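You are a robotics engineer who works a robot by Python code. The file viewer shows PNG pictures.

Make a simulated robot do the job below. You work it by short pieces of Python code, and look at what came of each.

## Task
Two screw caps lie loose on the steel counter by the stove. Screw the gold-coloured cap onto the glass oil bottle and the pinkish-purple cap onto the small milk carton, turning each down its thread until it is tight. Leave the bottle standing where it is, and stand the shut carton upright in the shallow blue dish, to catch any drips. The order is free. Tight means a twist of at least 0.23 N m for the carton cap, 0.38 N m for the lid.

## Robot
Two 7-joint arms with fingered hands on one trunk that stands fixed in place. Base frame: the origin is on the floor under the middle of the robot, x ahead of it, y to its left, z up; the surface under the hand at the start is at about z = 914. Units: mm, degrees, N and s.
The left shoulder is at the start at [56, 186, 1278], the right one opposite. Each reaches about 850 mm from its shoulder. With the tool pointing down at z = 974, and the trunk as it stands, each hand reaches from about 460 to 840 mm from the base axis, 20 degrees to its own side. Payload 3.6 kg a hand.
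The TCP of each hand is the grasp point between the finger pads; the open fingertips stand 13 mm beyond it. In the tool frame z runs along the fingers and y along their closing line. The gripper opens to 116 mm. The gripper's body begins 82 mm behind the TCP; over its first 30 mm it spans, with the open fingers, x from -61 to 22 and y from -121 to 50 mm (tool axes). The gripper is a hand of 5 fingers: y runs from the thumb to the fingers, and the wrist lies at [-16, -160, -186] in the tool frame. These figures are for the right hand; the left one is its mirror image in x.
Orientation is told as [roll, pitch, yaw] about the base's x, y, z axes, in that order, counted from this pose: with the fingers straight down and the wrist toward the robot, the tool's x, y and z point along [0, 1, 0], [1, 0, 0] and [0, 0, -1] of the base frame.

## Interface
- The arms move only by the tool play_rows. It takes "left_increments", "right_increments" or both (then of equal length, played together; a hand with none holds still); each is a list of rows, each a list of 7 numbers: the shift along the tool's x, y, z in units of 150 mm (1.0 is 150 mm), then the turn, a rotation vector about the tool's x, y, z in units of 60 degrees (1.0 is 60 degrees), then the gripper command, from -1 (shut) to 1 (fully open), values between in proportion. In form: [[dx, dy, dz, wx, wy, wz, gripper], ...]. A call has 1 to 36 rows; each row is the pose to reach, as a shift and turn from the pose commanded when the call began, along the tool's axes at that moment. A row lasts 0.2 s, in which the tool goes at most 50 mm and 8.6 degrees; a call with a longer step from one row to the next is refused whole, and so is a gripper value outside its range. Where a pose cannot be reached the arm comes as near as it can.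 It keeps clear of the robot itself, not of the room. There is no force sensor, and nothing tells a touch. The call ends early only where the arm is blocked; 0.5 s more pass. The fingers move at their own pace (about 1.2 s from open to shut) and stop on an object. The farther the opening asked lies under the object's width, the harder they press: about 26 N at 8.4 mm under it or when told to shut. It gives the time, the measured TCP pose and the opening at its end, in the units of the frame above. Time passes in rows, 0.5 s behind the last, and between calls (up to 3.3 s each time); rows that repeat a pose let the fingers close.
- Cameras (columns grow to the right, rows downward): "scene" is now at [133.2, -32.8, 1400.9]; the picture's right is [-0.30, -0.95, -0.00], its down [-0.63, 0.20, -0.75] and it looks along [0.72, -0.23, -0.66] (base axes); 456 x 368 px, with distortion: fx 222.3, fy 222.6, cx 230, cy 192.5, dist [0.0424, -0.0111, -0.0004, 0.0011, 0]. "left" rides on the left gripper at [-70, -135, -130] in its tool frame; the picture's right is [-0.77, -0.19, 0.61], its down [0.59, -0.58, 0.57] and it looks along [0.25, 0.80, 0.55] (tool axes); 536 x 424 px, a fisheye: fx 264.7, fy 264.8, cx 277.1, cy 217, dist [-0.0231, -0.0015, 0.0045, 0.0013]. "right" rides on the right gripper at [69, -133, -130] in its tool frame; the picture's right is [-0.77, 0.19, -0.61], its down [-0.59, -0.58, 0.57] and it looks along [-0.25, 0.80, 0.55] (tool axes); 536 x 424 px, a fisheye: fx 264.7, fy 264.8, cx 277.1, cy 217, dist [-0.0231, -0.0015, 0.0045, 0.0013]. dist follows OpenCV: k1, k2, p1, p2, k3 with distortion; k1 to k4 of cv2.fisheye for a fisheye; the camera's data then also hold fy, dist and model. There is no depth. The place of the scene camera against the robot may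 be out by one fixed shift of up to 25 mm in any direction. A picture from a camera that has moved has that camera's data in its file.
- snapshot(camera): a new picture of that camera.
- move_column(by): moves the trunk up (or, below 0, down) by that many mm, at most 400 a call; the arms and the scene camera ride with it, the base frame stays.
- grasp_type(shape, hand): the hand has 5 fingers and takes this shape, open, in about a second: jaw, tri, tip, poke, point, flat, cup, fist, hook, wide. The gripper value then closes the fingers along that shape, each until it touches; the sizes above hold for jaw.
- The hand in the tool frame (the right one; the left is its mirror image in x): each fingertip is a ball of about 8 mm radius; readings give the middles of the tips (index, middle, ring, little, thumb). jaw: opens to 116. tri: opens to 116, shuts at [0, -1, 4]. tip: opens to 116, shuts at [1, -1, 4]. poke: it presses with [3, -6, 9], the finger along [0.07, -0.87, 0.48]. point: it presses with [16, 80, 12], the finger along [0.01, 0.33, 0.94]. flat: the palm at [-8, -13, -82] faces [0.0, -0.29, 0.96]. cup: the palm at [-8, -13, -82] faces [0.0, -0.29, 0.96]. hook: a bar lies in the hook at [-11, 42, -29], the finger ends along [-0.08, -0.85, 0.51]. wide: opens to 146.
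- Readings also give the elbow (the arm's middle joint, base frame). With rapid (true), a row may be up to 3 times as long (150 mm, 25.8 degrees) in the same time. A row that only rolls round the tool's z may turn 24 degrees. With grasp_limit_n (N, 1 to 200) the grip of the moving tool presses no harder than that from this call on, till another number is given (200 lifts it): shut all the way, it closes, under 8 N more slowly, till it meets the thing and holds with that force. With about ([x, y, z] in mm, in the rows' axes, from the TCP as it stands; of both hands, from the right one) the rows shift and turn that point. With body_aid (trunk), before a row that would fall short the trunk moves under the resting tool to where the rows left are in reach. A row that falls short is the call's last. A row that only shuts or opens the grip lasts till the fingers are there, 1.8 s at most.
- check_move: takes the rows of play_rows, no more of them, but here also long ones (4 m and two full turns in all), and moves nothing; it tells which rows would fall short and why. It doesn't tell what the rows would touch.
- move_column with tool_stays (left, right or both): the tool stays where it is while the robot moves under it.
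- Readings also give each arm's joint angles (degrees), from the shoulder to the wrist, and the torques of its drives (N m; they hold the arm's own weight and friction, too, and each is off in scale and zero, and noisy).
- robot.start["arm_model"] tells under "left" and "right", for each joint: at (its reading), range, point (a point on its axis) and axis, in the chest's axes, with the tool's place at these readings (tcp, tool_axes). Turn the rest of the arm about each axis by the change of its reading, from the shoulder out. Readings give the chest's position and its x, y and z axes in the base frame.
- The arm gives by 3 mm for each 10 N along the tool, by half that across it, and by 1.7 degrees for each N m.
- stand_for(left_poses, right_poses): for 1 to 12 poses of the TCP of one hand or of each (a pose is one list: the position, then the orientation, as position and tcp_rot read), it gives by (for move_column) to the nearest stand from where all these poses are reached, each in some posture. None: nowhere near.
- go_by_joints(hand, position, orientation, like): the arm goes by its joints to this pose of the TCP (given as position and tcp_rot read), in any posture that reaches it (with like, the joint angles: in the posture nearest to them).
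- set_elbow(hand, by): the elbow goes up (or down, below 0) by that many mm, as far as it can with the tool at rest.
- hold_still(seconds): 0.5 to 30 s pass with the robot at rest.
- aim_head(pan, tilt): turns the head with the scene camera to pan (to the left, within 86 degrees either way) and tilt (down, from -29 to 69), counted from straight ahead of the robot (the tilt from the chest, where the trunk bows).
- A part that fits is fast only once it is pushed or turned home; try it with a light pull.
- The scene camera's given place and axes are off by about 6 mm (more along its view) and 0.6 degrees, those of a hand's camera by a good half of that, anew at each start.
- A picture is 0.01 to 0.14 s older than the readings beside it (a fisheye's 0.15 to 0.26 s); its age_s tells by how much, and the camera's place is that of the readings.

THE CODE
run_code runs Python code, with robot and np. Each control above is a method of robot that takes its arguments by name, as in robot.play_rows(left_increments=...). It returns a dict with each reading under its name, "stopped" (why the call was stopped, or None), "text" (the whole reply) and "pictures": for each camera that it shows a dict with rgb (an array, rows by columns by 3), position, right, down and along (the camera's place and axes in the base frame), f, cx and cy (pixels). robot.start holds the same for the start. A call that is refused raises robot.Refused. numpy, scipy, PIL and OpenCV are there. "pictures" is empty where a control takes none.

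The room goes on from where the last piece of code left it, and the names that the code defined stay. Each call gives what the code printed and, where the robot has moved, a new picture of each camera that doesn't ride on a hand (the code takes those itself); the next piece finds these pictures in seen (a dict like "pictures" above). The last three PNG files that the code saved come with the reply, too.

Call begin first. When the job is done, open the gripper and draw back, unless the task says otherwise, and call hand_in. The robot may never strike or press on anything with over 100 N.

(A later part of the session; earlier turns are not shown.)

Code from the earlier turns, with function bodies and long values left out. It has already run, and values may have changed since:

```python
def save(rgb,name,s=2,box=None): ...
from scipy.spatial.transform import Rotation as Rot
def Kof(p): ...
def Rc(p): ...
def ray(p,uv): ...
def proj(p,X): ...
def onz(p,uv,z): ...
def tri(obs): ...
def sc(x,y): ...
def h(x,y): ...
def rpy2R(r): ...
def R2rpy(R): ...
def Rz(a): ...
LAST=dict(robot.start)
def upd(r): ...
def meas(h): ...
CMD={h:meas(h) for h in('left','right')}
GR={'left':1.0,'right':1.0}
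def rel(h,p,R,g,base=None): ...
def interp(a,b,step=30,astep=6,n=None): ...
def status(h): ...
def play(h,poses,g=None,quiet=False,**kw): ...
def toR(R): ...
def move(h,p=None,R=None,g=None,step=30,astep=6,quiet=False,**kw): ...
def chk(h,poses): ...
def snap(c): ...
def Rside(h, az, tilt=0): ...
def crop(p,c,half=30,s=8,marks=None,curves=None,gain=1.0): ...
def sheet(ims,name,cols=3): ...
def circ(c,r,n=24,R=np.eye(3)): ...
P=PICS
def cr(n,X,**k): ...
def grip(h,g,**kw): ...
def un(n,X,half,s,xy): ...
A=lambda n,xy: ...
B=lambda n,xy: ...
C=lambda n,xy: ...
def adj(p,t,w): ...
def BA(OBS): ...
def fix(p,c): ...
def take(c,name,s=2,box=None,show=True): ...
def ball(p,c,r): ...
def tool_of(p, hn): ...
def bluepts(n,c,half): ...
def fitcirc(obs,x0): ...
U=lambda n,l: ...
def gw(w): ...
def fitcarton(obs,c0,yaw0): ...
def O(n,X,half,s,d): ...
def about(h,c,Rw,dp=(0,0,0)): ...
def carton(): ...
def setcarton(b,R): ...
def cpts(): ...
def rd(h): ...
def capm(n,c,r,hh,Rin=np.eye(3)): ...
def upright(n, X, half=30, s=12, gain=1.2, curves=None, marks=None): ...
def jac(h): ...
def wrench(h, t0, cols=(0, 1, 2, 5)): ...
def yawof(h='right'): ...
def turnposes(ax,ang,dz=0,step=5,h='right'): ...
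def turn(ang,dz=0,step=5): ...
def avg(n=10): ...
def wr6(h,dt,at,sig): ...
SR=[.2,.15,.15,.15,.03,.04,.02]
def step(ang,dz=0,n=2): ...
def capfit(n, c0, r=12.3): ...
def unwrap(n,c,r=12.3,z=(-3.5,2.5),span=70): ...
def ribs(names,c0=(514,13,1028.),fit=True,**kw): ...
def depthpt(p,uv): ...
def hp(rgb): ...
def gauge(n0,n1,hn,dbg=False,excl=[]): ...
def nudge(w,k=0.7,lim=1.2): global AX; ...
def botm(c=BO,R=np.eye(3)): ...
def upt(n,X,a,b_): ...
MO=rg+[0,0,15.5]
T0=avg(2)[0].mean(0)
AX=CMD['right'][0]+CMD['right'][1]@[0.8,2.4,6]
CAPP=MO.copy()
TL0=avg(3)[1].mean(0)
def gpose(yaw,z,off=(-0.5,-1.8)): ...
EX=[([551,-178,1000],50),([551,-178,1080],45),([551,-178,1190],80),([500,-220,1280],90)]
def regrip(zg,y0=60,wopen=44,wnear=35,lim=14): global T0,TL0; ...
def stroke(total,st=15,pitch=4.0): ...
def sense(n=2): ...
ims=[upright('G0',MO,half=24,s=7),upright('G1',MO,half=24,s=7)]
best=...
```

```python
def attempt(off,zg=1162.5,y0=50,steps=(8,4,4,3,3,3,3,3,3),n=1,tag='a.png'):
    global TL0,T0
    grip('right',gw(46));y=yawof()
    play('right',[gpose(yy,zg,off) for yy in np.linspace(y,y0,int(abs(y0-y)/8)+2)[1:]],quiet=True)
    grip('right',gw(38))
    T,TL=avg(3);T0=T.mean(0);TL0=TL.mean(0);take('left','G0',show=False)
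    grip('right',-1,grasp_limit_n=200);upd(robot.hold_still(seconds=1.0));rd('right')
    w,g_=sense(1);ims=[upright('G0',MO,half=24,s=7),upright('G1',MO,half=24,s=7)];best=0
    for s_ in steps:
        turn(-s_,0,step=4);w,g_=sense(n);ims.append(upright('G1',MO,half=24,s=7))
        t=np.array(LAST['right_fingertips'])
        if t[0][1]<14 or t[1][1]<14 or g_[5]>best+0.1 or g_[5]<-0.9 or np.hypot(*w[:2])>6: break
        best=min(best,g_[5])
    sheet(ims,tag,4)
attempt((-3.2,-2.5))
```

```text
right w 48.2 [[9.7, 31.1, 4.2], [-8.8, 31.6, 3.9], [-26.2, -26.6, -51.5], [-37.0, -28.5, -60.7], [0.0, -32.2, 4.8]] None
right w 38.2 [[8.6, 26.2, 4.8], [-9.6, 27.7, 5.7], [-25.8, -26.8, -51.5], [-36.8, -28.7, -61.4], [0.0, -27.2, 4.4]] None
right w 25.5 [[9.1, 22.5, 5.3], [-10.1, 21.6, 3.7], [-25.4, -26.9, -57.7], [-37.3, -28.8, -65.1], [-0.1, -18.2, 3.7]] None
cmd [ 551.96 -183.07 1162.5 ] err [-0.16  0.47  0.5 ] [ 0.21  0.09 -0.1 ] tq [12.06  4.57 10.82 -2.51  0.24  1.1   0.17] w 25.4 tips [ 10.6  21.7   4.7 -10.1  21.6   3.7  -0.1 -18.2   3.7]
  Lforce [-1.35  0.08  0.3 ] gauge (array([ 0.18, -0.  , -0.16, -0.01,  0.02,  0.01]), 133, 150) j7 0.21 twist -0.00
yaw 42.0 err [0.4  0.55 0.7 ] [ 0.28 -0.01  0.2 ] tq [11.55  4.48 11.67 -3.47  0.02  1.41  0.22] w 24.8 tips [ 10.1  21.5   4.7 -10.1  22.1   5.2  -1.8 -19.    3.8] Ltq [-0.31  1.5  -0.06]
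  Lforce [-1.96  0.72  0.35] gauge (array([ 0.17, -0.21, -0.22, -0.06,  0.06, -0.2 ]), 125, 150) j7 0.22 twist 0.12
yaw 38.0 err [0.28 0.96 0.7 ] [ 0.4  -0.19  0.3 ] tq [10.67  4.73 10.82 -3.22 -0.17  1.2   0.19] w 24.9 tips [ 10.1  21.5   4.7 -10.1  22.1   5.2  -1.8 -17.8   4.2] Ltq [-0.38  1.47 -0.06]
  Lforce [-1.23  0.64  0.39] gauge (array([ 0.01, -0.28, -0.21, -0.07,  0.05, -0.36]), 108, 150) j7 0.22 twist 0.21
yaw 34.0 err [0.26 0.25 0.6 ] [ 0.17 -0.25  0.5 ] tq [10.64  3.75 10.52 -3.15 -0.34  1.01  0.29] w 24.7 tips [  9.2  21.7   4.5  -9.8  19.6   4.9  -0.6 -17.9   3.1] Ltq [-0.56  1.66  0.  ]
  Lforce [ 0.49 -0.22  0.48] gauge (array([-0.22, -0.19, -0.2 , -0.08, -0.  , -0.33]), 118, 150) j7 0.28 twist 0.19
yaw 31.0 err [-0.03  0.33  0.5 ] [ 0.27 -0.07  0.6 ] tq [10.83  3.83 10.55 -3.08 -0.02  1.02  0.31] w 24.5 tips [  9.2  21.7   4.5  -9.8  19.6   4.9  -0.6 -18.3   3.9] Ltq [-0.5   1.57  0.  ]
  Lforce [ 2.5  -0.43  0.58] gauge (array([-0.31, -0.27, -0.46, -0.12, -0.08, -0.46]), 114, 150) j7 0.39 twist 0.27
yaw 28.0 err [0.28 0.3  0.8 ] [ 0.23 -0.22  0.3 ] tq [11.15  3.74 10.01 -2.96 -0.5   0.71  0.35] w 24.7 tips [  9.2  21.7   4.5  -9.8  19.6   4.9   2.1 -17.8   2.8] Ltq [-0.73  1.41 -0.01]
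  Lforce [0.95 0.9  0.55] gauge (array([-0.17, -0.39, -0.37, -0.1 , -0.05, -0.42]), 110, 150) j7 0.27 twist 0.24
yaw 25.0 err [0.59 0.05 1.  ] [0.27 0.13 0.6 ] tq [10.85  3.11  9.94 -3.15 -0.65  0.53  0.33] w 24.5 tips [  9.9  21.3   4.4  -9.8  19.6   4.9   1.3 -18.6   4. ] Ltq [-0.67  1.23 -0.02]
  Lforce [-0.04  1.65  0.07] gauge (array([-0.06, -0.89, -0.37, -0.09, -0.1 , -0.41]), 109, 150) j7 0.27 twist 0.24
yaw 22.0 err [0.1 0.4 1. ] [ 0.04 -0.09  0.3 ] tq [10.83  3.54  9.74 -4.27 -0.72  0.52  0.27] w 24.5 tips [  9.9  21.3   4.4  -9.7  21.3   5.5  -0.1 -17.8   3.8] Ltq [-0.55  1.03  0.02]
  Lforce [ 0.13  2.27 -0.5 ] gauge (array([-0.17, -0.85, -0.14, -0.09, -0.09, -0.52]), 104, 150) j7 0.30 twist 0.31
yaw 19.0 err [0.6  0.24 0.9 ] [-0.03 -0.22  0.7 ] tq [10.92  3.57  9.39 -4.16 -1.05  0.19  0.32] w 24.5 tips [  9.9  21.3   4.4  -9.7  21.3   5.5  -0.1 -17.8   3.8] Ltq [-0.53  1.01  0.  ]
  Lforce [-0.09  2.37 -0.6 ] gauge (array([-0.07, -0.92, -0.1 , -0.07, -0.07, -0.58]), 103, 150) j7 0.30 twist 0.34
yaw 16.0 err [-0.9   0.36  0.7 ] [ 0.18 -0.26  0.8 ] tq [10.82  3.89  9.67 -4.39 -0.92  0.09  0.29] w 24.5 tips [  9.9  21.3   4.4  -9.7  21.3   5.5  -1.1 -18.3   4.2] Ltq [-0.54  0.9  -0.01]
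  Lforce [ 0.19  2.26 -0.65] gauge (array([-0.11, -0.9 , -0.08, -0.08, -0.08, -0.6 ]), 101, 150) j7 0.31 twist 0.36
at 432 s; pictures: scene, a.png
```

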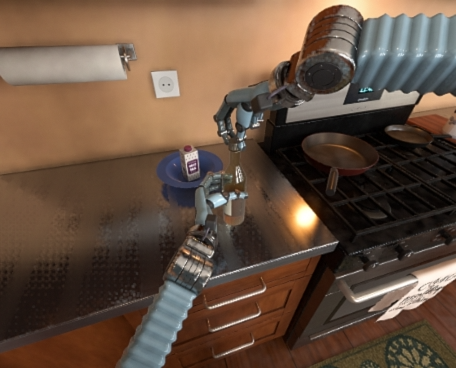

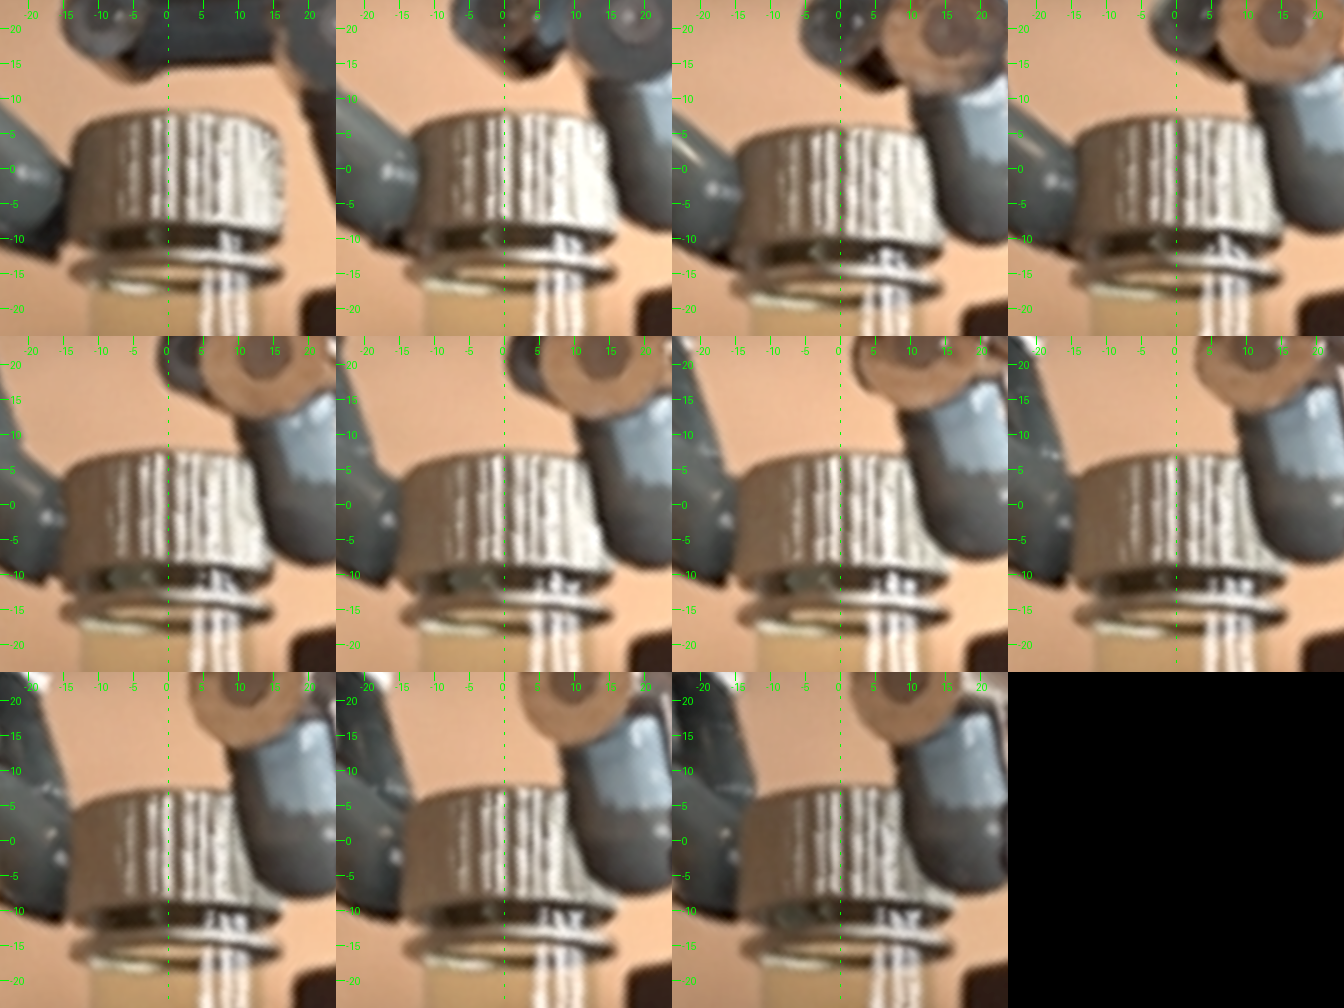

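```python
best=-0.6
for i in range(4):
    turn(-2,0,step=2);w,g_=sense(1)
    if g_[5]>best+0.08 or g_[5]<-0.75: break
    best=min(best,g_[5])
T1,TL1=avg(6);take('right','RG1',show=False);take('left','G1',show=False);rd('right')
grip('right',gw(46));T2,TL2=avg(6);take('right','RG0',show=False);take('left','G2',show=False);rd('right')
EXR=[([551,-178,1170],45),([551,-178,1050],70),([480,-100,1050],100),([380,-40,1050],90),([785,-98,980],50)]
print('right gauge',gauge('RG0','RG1','right',dbg=True,excl=EXR));print('left gauge',gauge('G2','G1','left',excl=EX),gauge('G0','G2','left',excl=EX))
print(T1.mean(0)-T2.mean(0),wr6('right',T1.mean(0)-T2.mean(0),CAPP,SR))
```

```text
yaw 14.0 err [-1.17  0.51  0.8 ] [ 0.22 -0.05  0.7 ] tq [10.43  3.64  9.49 -4.62 -0.97  0.11  0.28] w 24.5 tips [  9.9  21.3   4.4  -9.7  21.3   5.5  -1.1 -18.3   4.2] Ltq [-0.72  1.1   0.03]
  Lforce [ 0.45  2.32 -0.62] gauge (array([-0.15, -0.83, -0.06, -0.08, -0.08, -0.62]), 101, 150) j7 0.32 twist 0.37
yaw 12.0 err [-0.74  0.55  0.9 ] [ 0.28 -0.35  0.6 ] tq [10.62  3.71  9.36 -4.09 -1.23 -0.12  0.3 ] w 24.5 tips [  9.9  20.1   5.1  -9.7  21.3   5.5   1.9 -18.1   4.1] Ltq [-0.82  0.86  0.01]
  Lforce [ 1.17  2.28 -1.  ] gauge (array([ 0.21, -1.59, -0.02, -0.02, -0.08, -0.52]), 98, 150) j7 0.20 twist 0.30
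cmd [ 549.34 -182.75 1162.5 ] err [-0.64  0.55  1.  ] [ 0.28 -0.35  0.4 ] tq [10.63  3.69  9.21 -4.56 -1.29 -0.24  0.22] w 24.8 tips [  9.2  20.    4.8  -9.4  22.8   5.2  -0.2 -17.8   4. ]
right w 47.0 [[9.3, 31.3, 5.6], [-9.0, 30.9, 4.8], [-25.0, -26.4, -54.2], [-37.3, -27.7, -63.1], [-0.2, -32.3, 5.1]] None
cmd [ 549.34 -182.75 1162.5 ] err [-0.84  0.15  0.8 ] [ 0.24 -0.15  0.1 ] tq [11.37  3.28 10.26 -3.29 -0.99  0.69  0.17] w 46.5 tips [  9.3  31.3   5.6  -9.   30.9   4.8  -0.2 -32.3   5.1]
right gauge (array([ 0.42,  0.61, -0.15,  0.05, -0.24,  0.23]), 58, 101)
left gauge (array([ 0.53, -1.59, -0.08,  0.04, -0.05, -0.36]), 115, 169) (array([-0.34, -0.2 ,  0.25, -0.02,  0.02, -0.03]), 130, 150)
[-0.86  0.52 -0.98 -1.44 -0.23 -0.87  0.04] (array([ 4.11, -0.6 , -0.69, -0.45,  0.79, -0.36]), array([0.69, 0.44, 0.4 , 0.1 , 0.17, 0.09]))
at 442 s; pictures: scene, g.png
```

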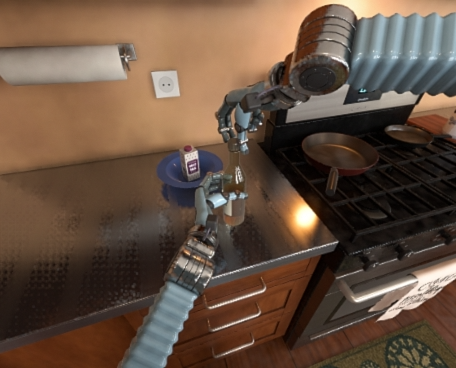

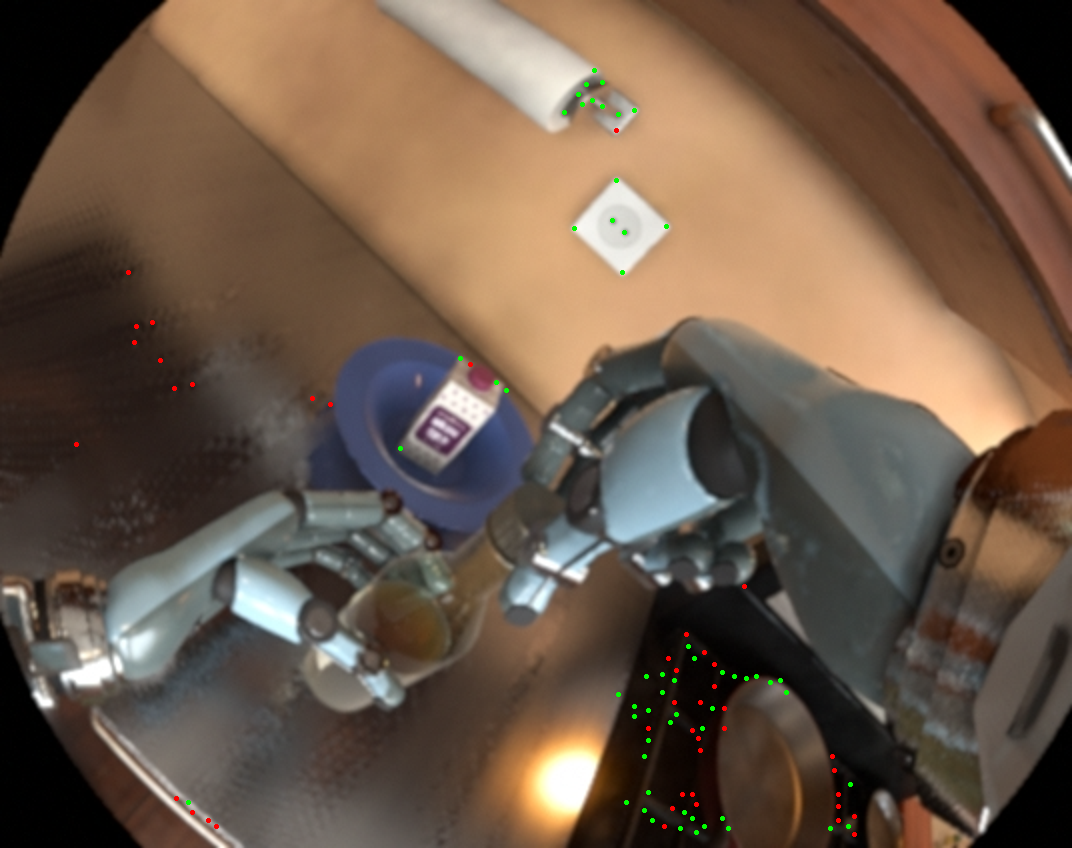

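```python
off=(-0.8,-2.0)
play('right',[gpose(yy,1162.5,off) for yy in np.linspace(yawof(),35,5)[1:]],quiet=True)
grip('right',gw(38));T,TL=avg(3);T0=T.mean(0);TL0=TL.mean(0);take('left','G0',show=False);take('right','RG0',show=False)
def both(n=1):
    T,TL=avg(n);LAST['left_joint torques']=TL.mean(0);w=wrench('left',TL0,cols=(0,1,2));take('left','G1',show=False);take('right','RG1',show=False)
    a=gauge('G0','G1','left',excl=EX)[0];b_=gauge('RG0','RG1','right',excl=EXR)[0]
    print('F',w,'L',a,'R',b_,'j7 %.2f'%(T.mean(0)[6]-T0[6]),'w',LAST['right_width'],np.array(LAST['right_fingertips'])[[0,1,4],:2].ravel());return w,a,b_
grip('right',-1,grasp_limit_n=14);upd(robot.hold_still(seconds=1));CAL=[both(2)]
p0=CMD['right'][0].copy()
for d in((0,-3,0),(0,3,0),(0,0,0),(3,0,0),(-3,0,0),(0,0,0)):
    move('right',p0+d,step=1.5,quiet=True);print(d,end=' ');CAL.append(both(2))
for lim in(20,26,60,200):
    grip('right',-1,grasp_limit_n=lim);upd(robot.hold_still(seconds=1));both(1);take('left','Q%d'%lim,show=False)
sheet([upright('Q%d'%l_,MO+[0,0,10],half=36,s=7) for l_ in(20,26,60,200)],'a.png',2)
```

```text
right w 37.7 [[9.3, 25.5, 3.5], [-8.8, 26.6, 3.9], [-26.7, -27.1, -50.7], [-37.2, -28.6, -60.9], [0.4, -27.1, 4.4]] None
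right w 25.6 [[9.5, 20.8, 4.0], [-9.9, 20.9, 4.0], [-25.8, -26.9, -56.5], [-37.0, -28.4, -66.1], [-0.1, -19.7, 3.5]] None
F [0.38 0.54 0.08] L [-0.1  -0.2  -0.1  -0.02 -0.1  -0.  ] R [-0.02 -0.42 -0.17  0.07 -0.06  0.03] j7 -0.04 w 25.6 [ 10.4  21.8  -9.2  21.9  -0.1 -19.7]
(0, -3, 0) F [ 0.18  2.04 -0.32] L [ 0.06 -0.97 -0.1  -0.   -0.1  -0.05] R [-0.86 -1.04  0.95  0.   -0.1  -0.03] j7 -0.08 w 25.0 [ 10.4  21.8  -9.2  21.9   0.1 -20.1]
(0, 3, 0) F [ 0.2  -2.1  -0.15] L [-0.33  0.83 -0.25 -0.06 -0.13  0.17] R [ 0.46  1.87 -0.5   0.02 -0.12  0.08] j7 0.05 w 24.2 [ 10.4  21.8  -9.1  19.9   0.1 -20.1]
(0, 0, 0) F [-0.55  0.48  0.14] L [-0.12 -0.16 -0.17 -0.03 -0.12  0.06] R [-0.61 -0.22  0.15  0.07 -0.14  0.02] j7 -0.02 w 24.2 [ 10.4  21.8  -9.1  20.9   0.1 -20.1]
(3, 0, 0) F [-3.47  0.18 -0.15] L [ 0.33 -0.07 -0.15 -0.01 -0.02  0.07] R [ 0.37 -1.27 -0.8   0.18 -0.33  0.25] j7 -0.04 w 24.1 [ 10.4  21.8  -9.5  20.3   0.1 -20.1]
(-3, 0, 0) F [ 3.41 -1.31  0.29] L [-1.22 -0.11 -0.06 -0.05 -0.29  0.06] R [-1.01 -0.54  0.02  0.06 -0.16  0.  ] j7 0.04 w 24.5 [ 10.4  21.8  -8.7  21.    0.1 -20.1]
(0, 0, 0) F [ 0.15  0.27 -0.15] L [-0.54 -0.18 -0.33 -0.04 -0.41  0.05] R [-0.45  0.01  0.05  0.06 -0.14  0.02] j7 -0.04 w 25.1 [ 10.4  21.8 -10.1  20.6   0.5 -19.4]
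right w 24.7 [[8.8, 21.6, 5.3], [-8.8, 21.1, 5.2], [-25.4, -25.4, -65.3], [-37.9, -27.0, -72.1], [0.5, -19.6, 3.0]] None
F [ 0.09 -0.19 -0.33] L [-0.47 -0.19 -0.36 -0.04 -0.4   0.06] R [-0.8  -0.18 -0.06  0.11 -0.25  0.04] j7 0.04 w 24.6 [  8.8  21.6  -8.8  21.1  -0.3 -19.5]
right w 24.9 [[9.8, 21.6, 4.8], [-9.5, 21.1, 5.6], [-25.4, -25.4, -65.3], [-37.9, -27.0, -72.1], [-0.2, -19.2, 2.7]] None
F [ 0.36  0.33 -0.01] L [-0.22 -0.26 -0.29 -0.01 -0.25  0.01] R [-0.93 -0.76 -0.72  0.19 -0.38  0.1 ] j7 -0.02 w 24.9 [  9.8  21.6  -9.5  21.1  -0.2 -19.2]
right w 25.0 [[9.8, 21.6, 4.8], [-9.5, 21.1, 5.6], [-25.4, -25.4, -65.3], [-37.9, -27.0, -72.1], [-0.2, -19.2, 2.7]] None
F [0.23 0.45 0.09] L [-0.21 -0.23 -0.28 -0.01 -0.24  0.04] R [-1.02 -0.69 -0.88  0.2  -0.41  0.09] j7 -0.04 w 25.0 [  9.8  21.6  -9.5  21.1  -0.2 -19.2]
right w 25.0 [[9.8, 21.6, 4.8], [-9.5, 21.1, 5.6], [-25.4, -25.4, -65.3], [-37.9, -27.0, -72.1], [-0.2, -19.2, 2.7]] None
F [ 0.3   0.25 -0.46] L [-0.16 -0.18 -0.03 -0.   -0.13  0.03] R [-0.92 -0.21 -0.27  0.12 -0.26  0.03] j7 -0.03 w 24.6 [  9.2  20.7  -9.5  21.1  -1.3 -18.2]
at 467 s; pictures: scene, a.png
```

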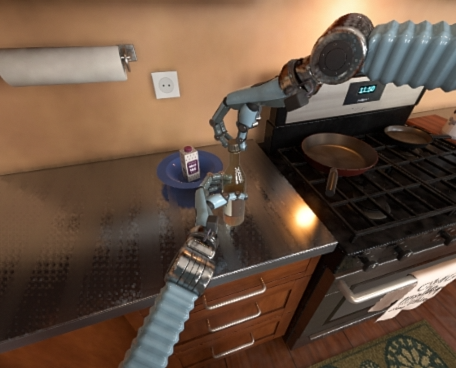

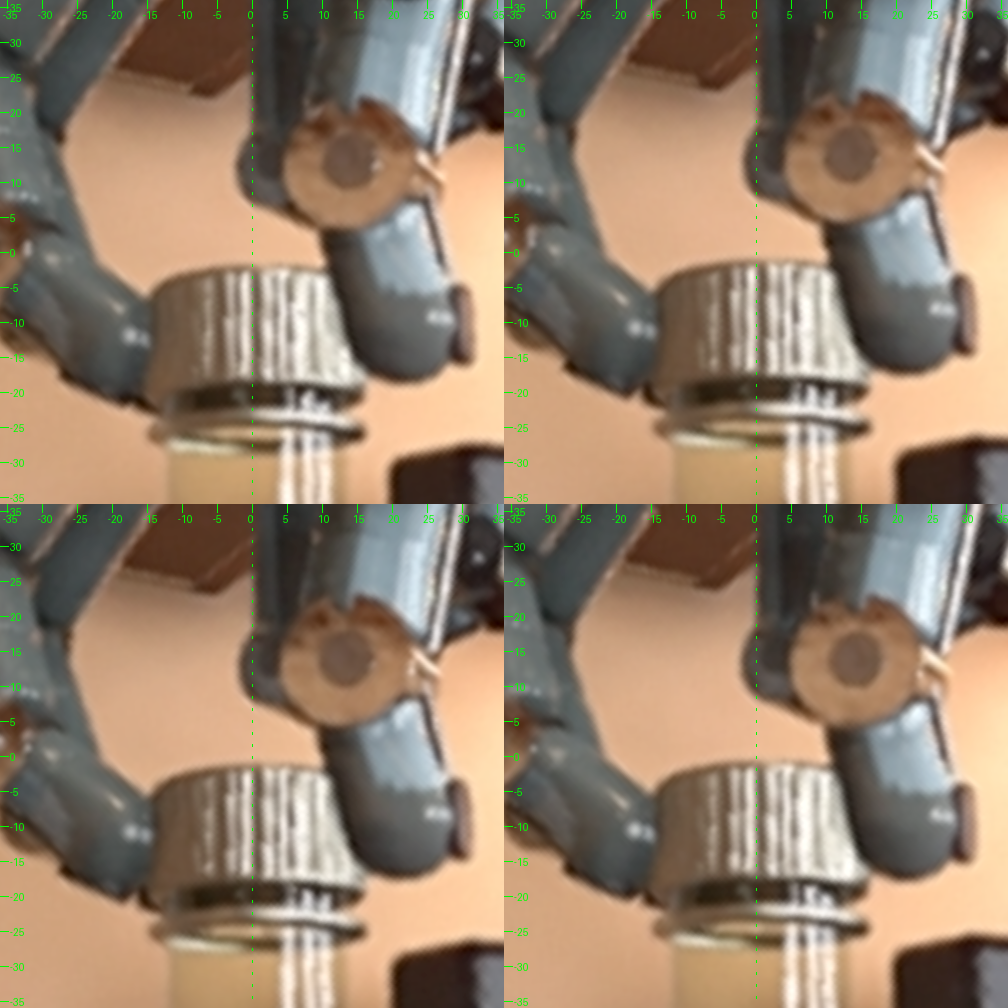

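```python
def tw(n=1,pr=True):
    if n: T,TL=avg(n);LAST['left_joint torques']=TL.mean(0)
    w=wrench('left',TL0,cols=(0,1,2));take('left','G1',show=False);a=gauge('G0','G1','left',excl=EX)[0]
    t=-(a[5]-0.12*a[1])/1.7;tp=np.array(LAST['right_fingertips']);e=np.degrees(Rot.from_matrix(meas('right')[1]@CMD['right'][1].T).as_rotvec())
    if pr: print('yaw %.0f twist %.2f'%(yawof(),t),'F',w,'L',a,'Ryaw %.1f j7 %.2f'%(e[2],LAST['right_joint torques'][6]),'w',LAST['right_width'],tp[[0,1,4]].ravel(),'ring',tp[2,2])
    return t,w
def run(steps,n=0,stop=0.52):
    out=[]
    for s_ in steps:
        play('right',turnposes(AX,-s_,0,4),quiet=True);t,w=tw(n);out.append(t);tp=np.array(LAST['right_fingertips'])
        if min(tp[0][1],tp[1][1])<14 or t>stop or np.hypot(*w[:2])>7: break
    print('peak %.2f'%max(out));return out
def setup(off,zg=1162.5,y0=50,lim=200,wait=1.5,wn=38):
    global TL0,T0
    grip('right',gw(46));y=yawof()
    play('right',[gpose(yy,zg,off) for yy in np.linspace(y,y0,int(abs(y0-y)/8)+2)[1:]],quiet=True)
    if wn: grip('right',gw(wn))
    T,TL=avg(2);T0=T.mean(0);TL0=TL.mean(0);take('left','G0',show=False)
    grip('right',-1,grasp_limit_n=lim);upd(robot.hold_still(seconds=wait));tw(0)
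run([4]*6)
setup((-2,-2.2),lim=8);run([4]*8)
```

```text
yaw 31 twist -0.06 F [-1.74  2.21 -0.18] L [ 0.3  -0.71 -0.14 -0.02 -0.09  0.02] Ryaw -0.2 j7 0.13 w 24.6 [  8.7  20.9   4.5  -9.5  21.1   5.6  -2.  -17.8   4.5] ring -65.3
yaw 27 twist 0.05 F [-0.97  2.45 -0.72] L [-0.43 -0.25 -0.03 -0.01 -0.14 -0.12] Ryaw -0.1 j7 0.21 w 24.2 [  8.7  20.9   4.5  -8.6  20.9   3.9  -1.3 -19.5   3.2] ring -65.7
yaw 23 twist 0.15 F [ 0.76  1.25 -1.28] L [-0.11 -0.6  -0.17 -0.01 -0.13 -0.33] Ryaw 0.7 j7 0.24 w 24.3 [  8.7  20.9   4.5  -9.7  21.3   5.7  -1.6 -18.1   3.8] ring -65.7
yaw 19 twist 0.19 F [ 0.15  1.64 -0.56] L [-0.   -0.74 -0.32 -0.02 -0.17 -0.42] Ryaw 0.5 j7 0.21 w 24.2 [  8.7  20.9   4.5  -9.7  21.3   5.7  -1.2 -18.1   3.3] ring -65.7
yaw 15 twist 0.21 F [ 0.14  2.49 -1.36] L [-0.01 -1.05 -0.4  -0.02 -0.26 -0.49] Ryaw 0.3 j7 0.19 w 24.4 [  8.9  19.    5.2  -9.6  22.5   4.3   1.  -18.    2.6] ring -65.7
yaw 11 twist 0.16 F [ 0.42  3.39 -1.45] L [-0.02 -1.28 -0.17  0.02 -0.24 -0.43] Ryaw 0.4 j7 0.13 w 24.2 [  9.1  18.2   4.2  -9.6  22.5   4.3   2.1 -16.7   3.2] ring -65.7
peak 0.21
right w 46.8 [[9.0, 30.6, 4.1], [-9.8, 31.8, 3.9], [-26.2, -26.1, -54.0], [-37.2, -28.8, -60.5], [0.8, -31.9, 4.5]] None
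right w 37.3 [[9.0, 26.2, 4.2], [-10.0, 27.2, 4.1], [-25.4, -26.2, -52.8], [-37.2, -28.8, -59.9], [-0.3, -27.6, 3.3]] None
right w 26.1 [[8.9, 22.0, 4.0], [-10.3, 21.8, 4.2], [-26.0, -27.6, -57.7], [-35.9, -28.9, -66.3], [-0.3, -20.6, 3.3]] None
yaw 50 twist 0.01 F [ 0.35  0.84 -0.32] L [-0.11 -0.12  0.13  0.   -0.02 -0.03] Ryaw -0.2 j7 0.16 w 26.1 [  9.3  22.8   4.9 -10.3  21.8   4.2  -0.3 -20.6   3.3] ring -65.1
yaw 46 twist 0.04 F [ 1.34  0.3  -1.51] L [-0.13 -0.3   0.67 -0.01  0.05 -0.1 ] Ryaw 0.0 j7 0.17 w 26.1 [  9.3  22.8   4.9 -10.3  21.8   4.2  -0.3 -20.6   3.3] ring -65.1
yaw 42 twist 0.07 F [ 0.27  1.2  -1.25] L [-0.07 -0.18  0.59 -0.01  0.07 -0.14] Ryaw 0.2 j7 0.19 w 26.2 [  9.8  21.3   5.2  -9.7  22.2   4.4  -1.3 -19.9   2.7] ring -65.1
yaw 38 twist 0.12 F [ 0.37  1.22 -2.42] L [-0.27 -0.11  0.64 -0.01  0.04 -0.22] Ryaw 0.3 j7 0.16 w 26.2 [  9.8  21.3   5.2  -9.7  22.2   4.4  -1.3 -19.9   2.7] ring -65.1
yaw 34 twist 0.11 F [-0.68  2.87 -1.74] L [ 0.02 -0.7   0.71  0.03  0.05 -0.26] Ryaw 0.2 j7 0.14 w 26.2 [  9.8  21.3   5.2  -9.7  22.2   4.4  -0.2 -20.6   2.9] ring -65.1
yaw 30 twist 0.11 F [ 0.1   2.24 -2.45] L [-0.1  -0.64  0.4   0.03 -0.03 -0.26] Ryaw 0.3 j7 0.11 w 25.3 [  9.8  21.3   5.2  -9.7  22.2   4.4   0.1 -20.5   3.9] ring -65.1
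yaw 26 twist 0.10 F [ 0.57  1.56 -1.93] L [-0.1  -0.61  0.27  0.   -0.05 -0.24] Ryaw 0.0 j7 0.17 w 25.3 [  9.8  21.3   5.2  -9.7  22.2   4.4   0.1 -20.5   3.9] ring -65.1
yaw 22 twist 0.07 F [ 2.5   0.32 -1.47] L [ 0.06 -0.81  0.22  0.02 -0.05 -0.22] Ryaw 0.3 j7 0.21 w 25.3 [  9.8  21.3   5.2  -9.7  22.2   4.4   0.1 -20.5   3.9] ring -65.1
yaw 18 twist 0.10 F [ 1.5   1.65 -2.22] L [-0.13 -0.94  0.46  0.02 -0.03 -0.29] Ryaw 0.2 j7 0.18 w 25.3 [ 10.5  20.5   2.9  -9.7  22.2   4.4   0.1 -20.5   3.9] ring -65.1
peak 0.12
at 485 s; pictures: scene
```

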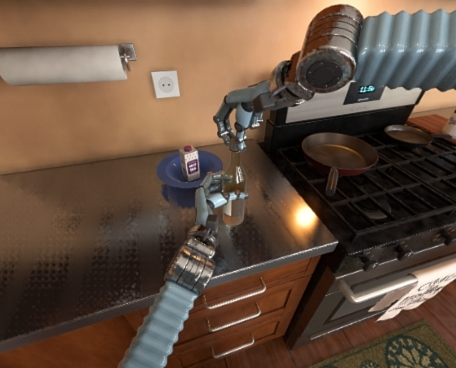

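```python
def run(steps,n=0,stop=0.52,replay=True):
    out=[];poses=[CMD['right']];take('right','RS0',show=False)
    for s_ in steps:
        play('right',turnposes(AX,-s_,0,4),quiet=True);t,w=tw(n);out.append(t);tp=np.array(LAST['right_fingertips']);poses.append(CMD['right']);take('right','RS%d'%len(out),show=False)
        P['LS%d'%len(out)]=P['G1']
        if min(tp[0][1],tp[1][1])<13 or t>stop or np.hypot(*w[:2])>7: break
    print('peak %.2f'%max(out))
    if replay:
        grip('right',gw(50));play('right',turnposes(AX,sum(steps[:len(out)])+3,0,8),quiet=True);play('right',[poses[0]],quiet=True);rr=[]
        for i,ps in enumerate(poses):
            if i: play('right',interp(CMD['right'],ps,30,4),quiet=True)
            take('right','RF',show=False);rr.append(gauge('RF','RS%d'%i,'right',excl=EXR)[0])
        print('right twist',np.array(rr)[:,5]/1.7)
    return out
setup((-3,-2.5),zg=1159.5);run([6,4,4,4,4,4,4,4])
im1=[upright('LS%d'%i,MO,half=30,s=8) for i in(1,4)]
setup((-3,-2.5),zg=1166);move('right',CMD['right'][0]-[0,0,5],step=2,quiet=True);tw(0);run([6,4,4,4,4,4,4,4])
sheet(im1+[upright('LS%d'%i,MO,half=30,s=8) for i in(1,4)],'a.png',2)
```

```text
right w 48.1 [[9.8, 31.1, 5.2], [-8.7, 30.7, 4.8], [-26.4, -26.2, -55.2], [-37.8, -29.4, -60.9], [0.2, -31.9, 5.2]] None
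right w 37.7 [[10.4, 26.1, 4.6], [-8.9, 27.9, 5.3], [-24.6, -26.0, -50.9], [-36.6, -29.1, -60.3], [0.2, -27.2, 3.4]] None
right w 25.2 [[10.0, 21.4, 6.1], [-9.9, 20.3, 3.8], [-25.0, -27.3, -57.6], [-36.0, -28.7, -66.1], [0.3, -18.6, 3.1]] None
yaw 50 twist 0.02 F [-0.04 -0.27  0.04] L [-0.19  0.03 -0.18 -0.03 -0.05 -0.04] Ryaw 0.1 j7 0.25 w 25.2 [ 10.   21.4   6.1  -9.   19.8   4.5  -0.3 -17.7   2.8] ring -64.8
yaw 44 twist 0.05 F [-2.4   2.2   1.68] L [-0.02 -0.16 -0.55  0.03 -0.08 -0.1 ] Ryaw 0.3 j7 0.22 w 24.9 [  9.9  21.9   3.6  -9.   21.    3.3  -1.5 -18.2   3.1] ring -64.8
yaw 40 twist 0.10 F [-2.62  2.31  1.67] L [ 0.19 -0.4  -0.66  0.01 -0.1  -0.21] Ryaw 0.4 j7 0.16 w 24.8 [  9.9  21.9   3.6  -8.7  19.7   4.2  -1.5 -18.2   3.1] ring -64.8
yaw 36 twist 0.16 F [-0.65  0.7   1.19] L [-0.08 -0.03 -0.44  0.   -0.04 -0.28] Ryaw 0.3 j7 0.22 w 24.7 [  9.9  21.9   3.6  -8.7  19.7   4.2  -1.5 -18.2   3.1] ring -64.8
yaw 32 twist 0.20 F [ 0.49 -0.21  1.3 ] L [-0.41  0.03 -0.58 -0.05 -0.1  -0.34] Ryaw 0.3 j7 0.29 w 24.6 [  8.9  23.3   4.3  -8.4  19.5   3.8  -0.7 -16.8   3.3] ring -64.8
yaw 28 twist 0.26 F [ 1.49 -0.23  1.65] L [-0.6   0.24 -0.52 -0.07 -0.12 -0.41] Ryaw 0.4 j7 0.33 w 24.3 [  8.9  23.3   4.3  -8.6  18.1   4.   -0.7 -16.8   3.3] ring -64.8
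yaw 24 twist 0.28 F [ 1.75 -0.8   1.41] L [-0.51  0.32 -0.5  -0.12 -0.18 -0.43] Ryaw 0.3 j7 0.31 w 23.4 [  9.2  23.5   3.8  -8.7  15.1   3.7   0.2 -16.6   2.9] ring -64.8
yaw 20 twist 0.14 F [ 2.8  -1.36  1.5 ] L [-0.83  0.57 -0.23 -0.08 -0.32 -0.16] Ryaw -0.1 j7 0.26 w 13.8 [  9.6  22.    3.2 -10.    6.6   2.6   0.  -14.5   2.9] ring -64.8
peak 0.28
right w 50.5 [[10.2, 33.3, 4.1], [-7.9, 33.2, 3.9], [-26.1, -26.3, -51.2], [-37.0, -28.5, -60.5], [0.0, -33.4, 4.4]] None
right twist [-0.25  0.37  0.45  0.07 -0.55  0.5   0.55 -0.95]
right w 44.9 [[10.0, 29.8, 4.1], [-9.6, 30.2, 5.1], [-26.1, -26.3, -51.2], [-36.8, -29.1, -59.4], [0.1, -30.5, 5.2]] None
right w 38.6 [[9.0, 25.8, 4.3], [-10.1, 26.4, 4.9], [-25.5, -27.3, -50.4], [-37.2, -29.0, -60.9], [-0.2, -26.4, 4.5]] None
right w 14.6 [[8.9, 23.4, 3.9], [-9.6, 20.0, 4.9], [-25.5, -27.6, -57.8], [-37.3, -29.4, -66.8], [-0.8, -16.9, 5.3]] None
yaw 50 twist 0.04 F [ 1.29 -0.7   1.62] L [ 0.1   0.01 -0.48 -0.04 -0.05 -0.07] Ryaw 0.0 j7 0.24 w 24.8 [  9.2  22.2   4.7 -10.4  19.5   4.9   0.4 -17.4   4.8] ring -65.0
yaw 50 twist 0.05 F [-1.36  0.02  2.22] L [-0.01  0.12 -0.47 -0.05 -0.07 -0.07] Ryaw 0.0 j7 0.14 w 14.1 [  9.2  22.2   4.7  -9.5  19.9   4.3  -0.2 -15.7   4.7] ring -65.0
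yaw 44 twist 0.10 F [-0.37 -0.82  2.93] L [-0.13  0.18 -0.23 -0.08 -0.02 -0.15] Ryaw 0.2 j7 0.17 w 24.3 [ 10.1  22.    4.   -9.6  20.7   4.6  -1.7 -16.    5.4] ring -65.0
yaw 40 twist 0.18 F [-0.81 -0.79  2.72] L [-0.28  0.7  -0.26 -0.1   0.01 -0.22] Ryaw 0.4 j7 0.26 w 23.7 [ 10.4  23.    5.3 -10.3  18.5   5.6  -0.7 -16.4   5.6] ring -64.9
yaw 36 twist 0.23 F [-0.52 -1.13  2.7 ] L [-0.74  1.51 -0.3  -0.15 -0.07 -0.21] Ryaw 0.2 j7 0.40 w 14.0 [ 10.4  23.    5.3  -9.7  18.3   5.2  -0.8 -14.4   4.4] ring -64.9
yaw 32 twist 0.26 F [ 1.21 -2.79  1.66] L [-0.9   1.48  0.03 -0.11 -0.11 -0.26] Ryaw 0.6 j7 0.38 w 13.9 [ 10.4  23.    5.3  -9.7  18.3   5.2  -0.8 -14.4   4.4] ring -64.9
yaw 28 twist 0.28 F [ 1.08 -2.39  1.25] L [-0.7   1.2  -0.19 -0.12 -0.07 -0.34] Ryaw 0.4 j7 0.40 w 14.6 [ 10.4  23.    5.3 -10.5  18.7   5.   -2.9 -15.4   4.4] ring -64.9
yaw 24 twist 0.27 F [-1.16 -3.71  1.3 ] L [-0.61  2.4   0.19 -0.06 -0.19 -0.17] Ryaw 0.3 j7 0.33 w 20.1 [ 10.   24.5   5.7 -10.2   7.1   3.1   0.7 -11.3   4.2] ring -64.9
peak 0.28
right w 49.2 [[10.0, 33.1, 4.1], [-9.4, 33.2, 4.1], [-25.5, -25.9, -52.0], [-37.3, -29.0, -59.7], [0.5, -33.2, 4.6]] None
right twist [-0.87 -0.91  0.12 -0.03  0.09  0.92  0.02]
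at 527 s; pictures: scene, a.png
```

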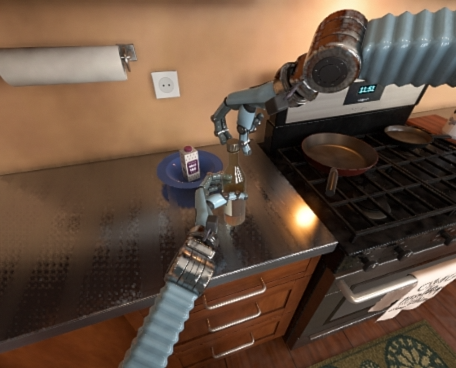

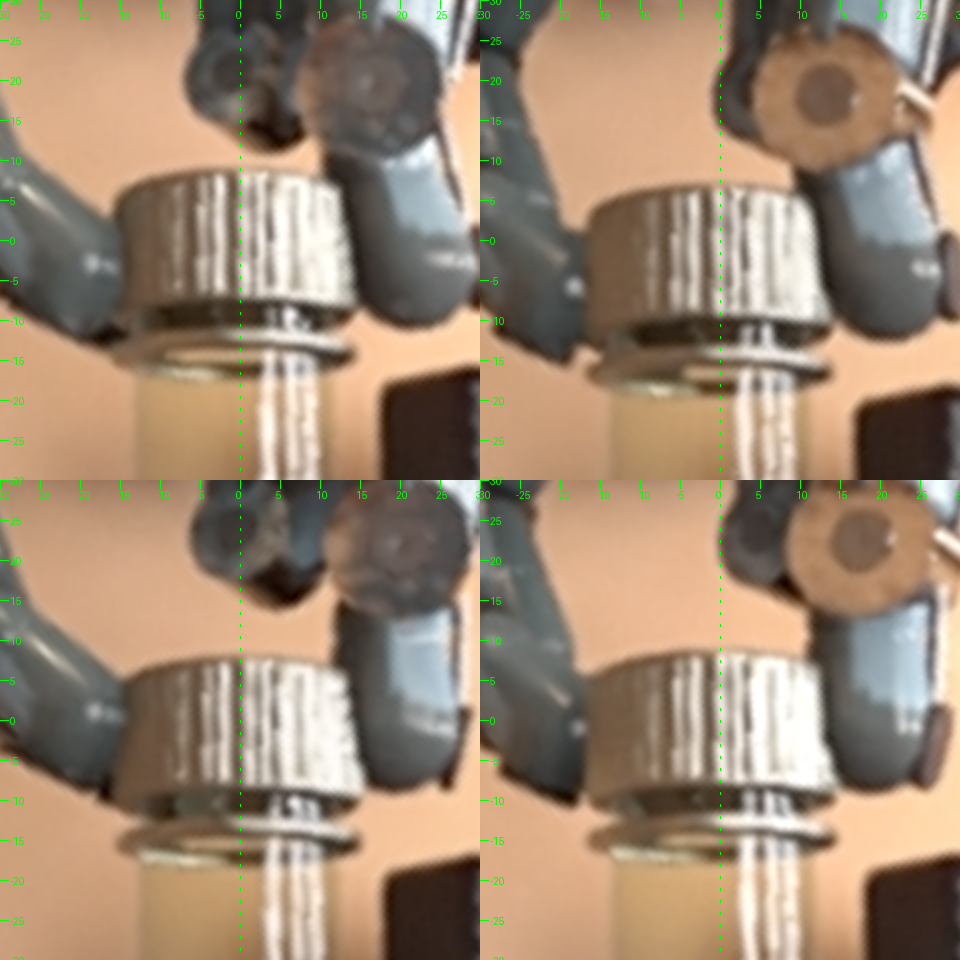

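```python
def reshape(sh):
    move('right',*gpose(50,1205),quiet=True);upd(robot.grasp_type(shape=sh,hand='right'));GR['right']=1.0;upd(robot.hold_still(seconds=0.5));grip('right',gw(48));move('right',*gpose(50,1170),step=8,quiet=True)
reshape('jaw')
setup((-1.8,-2.5),zg=1164.5);run([6,4,4,4,4,4,4,4],n=1,replay=False)
sheet([upright('LS%d'%i,MO,half=30,s=8) for i in(1,3,5)],'a.png',3)
```

```text
right w 46.5 [[8.0, 31.6, 5.1], [-9.8, 31.4, 4.3], [-26.9, 33.4, 0.4], [-43.7, 35.9, -16.1], [0.1, -30.9, 5.2]] None
right w 46.4 [[7.9, 30.9, 5.0], [-9.3, 30.5, 4.7], [-27.0, 32.0, -0.5], [-44.5, 34.8, -16.1], [0.1, -31.2, 5.2]] None
right w 39.0 [[9.2, 26.7, 4.9], [-10.3, 27.1, 6.0], [-27.1, 27.2, 0.0], [-44.1, 30.1, -16.3], [-0.2, -26.4, 4.7]] None
right w 16.0 [[9.2, 22.2, 3.8], [-8.6, 22.5, 4.9], [-27.2, 17.2, -0.1], [-44.8, 20.9, -15.8], [-0.4, -16.0, 5.2]] None
yaw 50 twist -0.02 F [ 0.03 -0.96  0.86] L [-0.14  0.03 -0.4   0.06 -0.2   0.03] Ryaw -0.1 j7 0.22 w 17.9 [  9.2  22.2   3.8  -8.5  20.9   5.   -0.4 -16.    5.2] ring -0.1
yaw 44 twist 0.10 F [ 1.99 -0.27  0.6 ] L [-0.17  0.04 -0.46  0.02 -0.18 -0.17] Ryaw 0.4 j7 0.38 w 17.4 [  9.4  21.9   3.5  -9.7  19.8   5.5  -0.2 -16.2   4.2] ring -0.7
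yaw 40 twist 0.18 F [ 2.94 -1.21  0.11] L [-0.26  0.21 -0.2   0.   -0.13 -0.28] Ryaw 0.7 j7 0.30 w 17.7 [  9.4  21.9   3.5  -8.7  20.4   5.9  -1.  -15.8   4.6] ring -0.7
yaw 36 twist 0.19 F [ 3.17 -1.16  0.02] L [-0.49  0.06 -0.25 -0.05 -0.27 -0.31] Ryaw 0.4 j7 0.38 w 17.8 [ 10.4  22.1   5.3  -9.7  18.9   5.   -0.1 -16.2   3.5] ring -0.7
yaw 32 twist 0.23 F [ 3.16 -0.42  0.  ] L [-0.44  0.08 -0.27 -0.09 -0.32 -0.39] Ryaw 0.6 j7 0.39 w 17.6 [ 10.5  21.9   4.1 -10.1  18.    4.8   0.3 -14.4   4.5] ring -0.7
yaw 28 twist 0.30 F [ 3.91 -1.53 -0.58] L [-0.58  0.12 -0.24 -0.12 -0.31 -0.5 ] Ryaw 0.6 j7 0.42 w 17.6 [ 10.5  21.9   4.1 -10.1  18.    4.8  -1.1 -15.6   2.6] ring -0.7
yaw 24 twist 0.15 F [ 3.28 -2.94 -0.97] L [-0.13  1.38  0.26 -0.13 -0.42 -0.09] Ryaw 0.2 j7 0.36 w 15.5 [  8.9  24.7   4.6  -9.4  10.2   2.7   3.3 -13.5   3. ] ring -0.7
peak 0.30
at 546 s; pictures: scene, a.png
```

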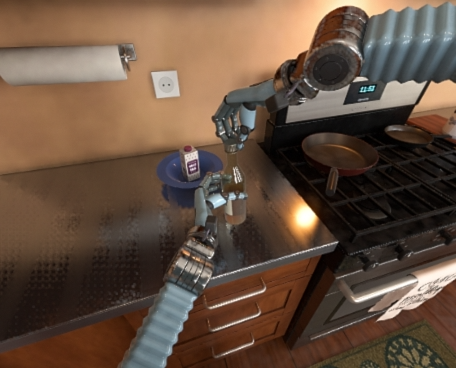

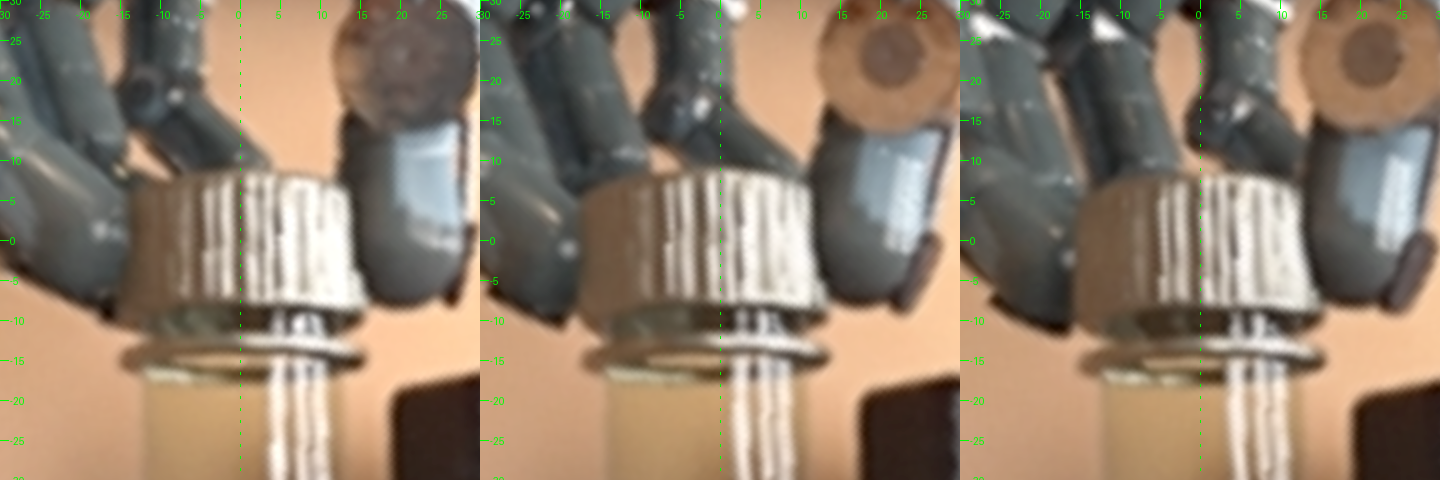

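```python
grip('right',gw(50));move('right',*gpose(45,1205),step=8,quiet=True);upd(robot.hold_still(seconds=1));rd('left')
take('left','L60',show=False);take('right','R50',show=False);take('scene','S5',show=False)
sheet([upright(n,[551,-178,1010],half=90,s=4) for n in('L48','L60')]+[upright(n,MO,half=36,s=10) for n in('L60','R50')],'a.png',2)
```

```text
right w 50.3 [[8.0, 32.5, 4.4], [-10.3, 33.3, 4.3], [-27.0, 34.0, -0.2], [-44.0, 35.4, -16.4], [-0.2, -33.3, 5.6]] None
cmd [ 544.31 -179.88 1036.  ] err [ 0.39 -0.92 -0.1 ] [ 0.04 -0.2  -0.  ] tq [ 9.77 -4.    0.66  7.31 -0.45  1.24  0.02] w 63.1 tips [ -7.2  39.4   5.4   9.6  40.    4.6  -1.  -35.9   6.7]
at 550 s; pictures: scene, a.png
```

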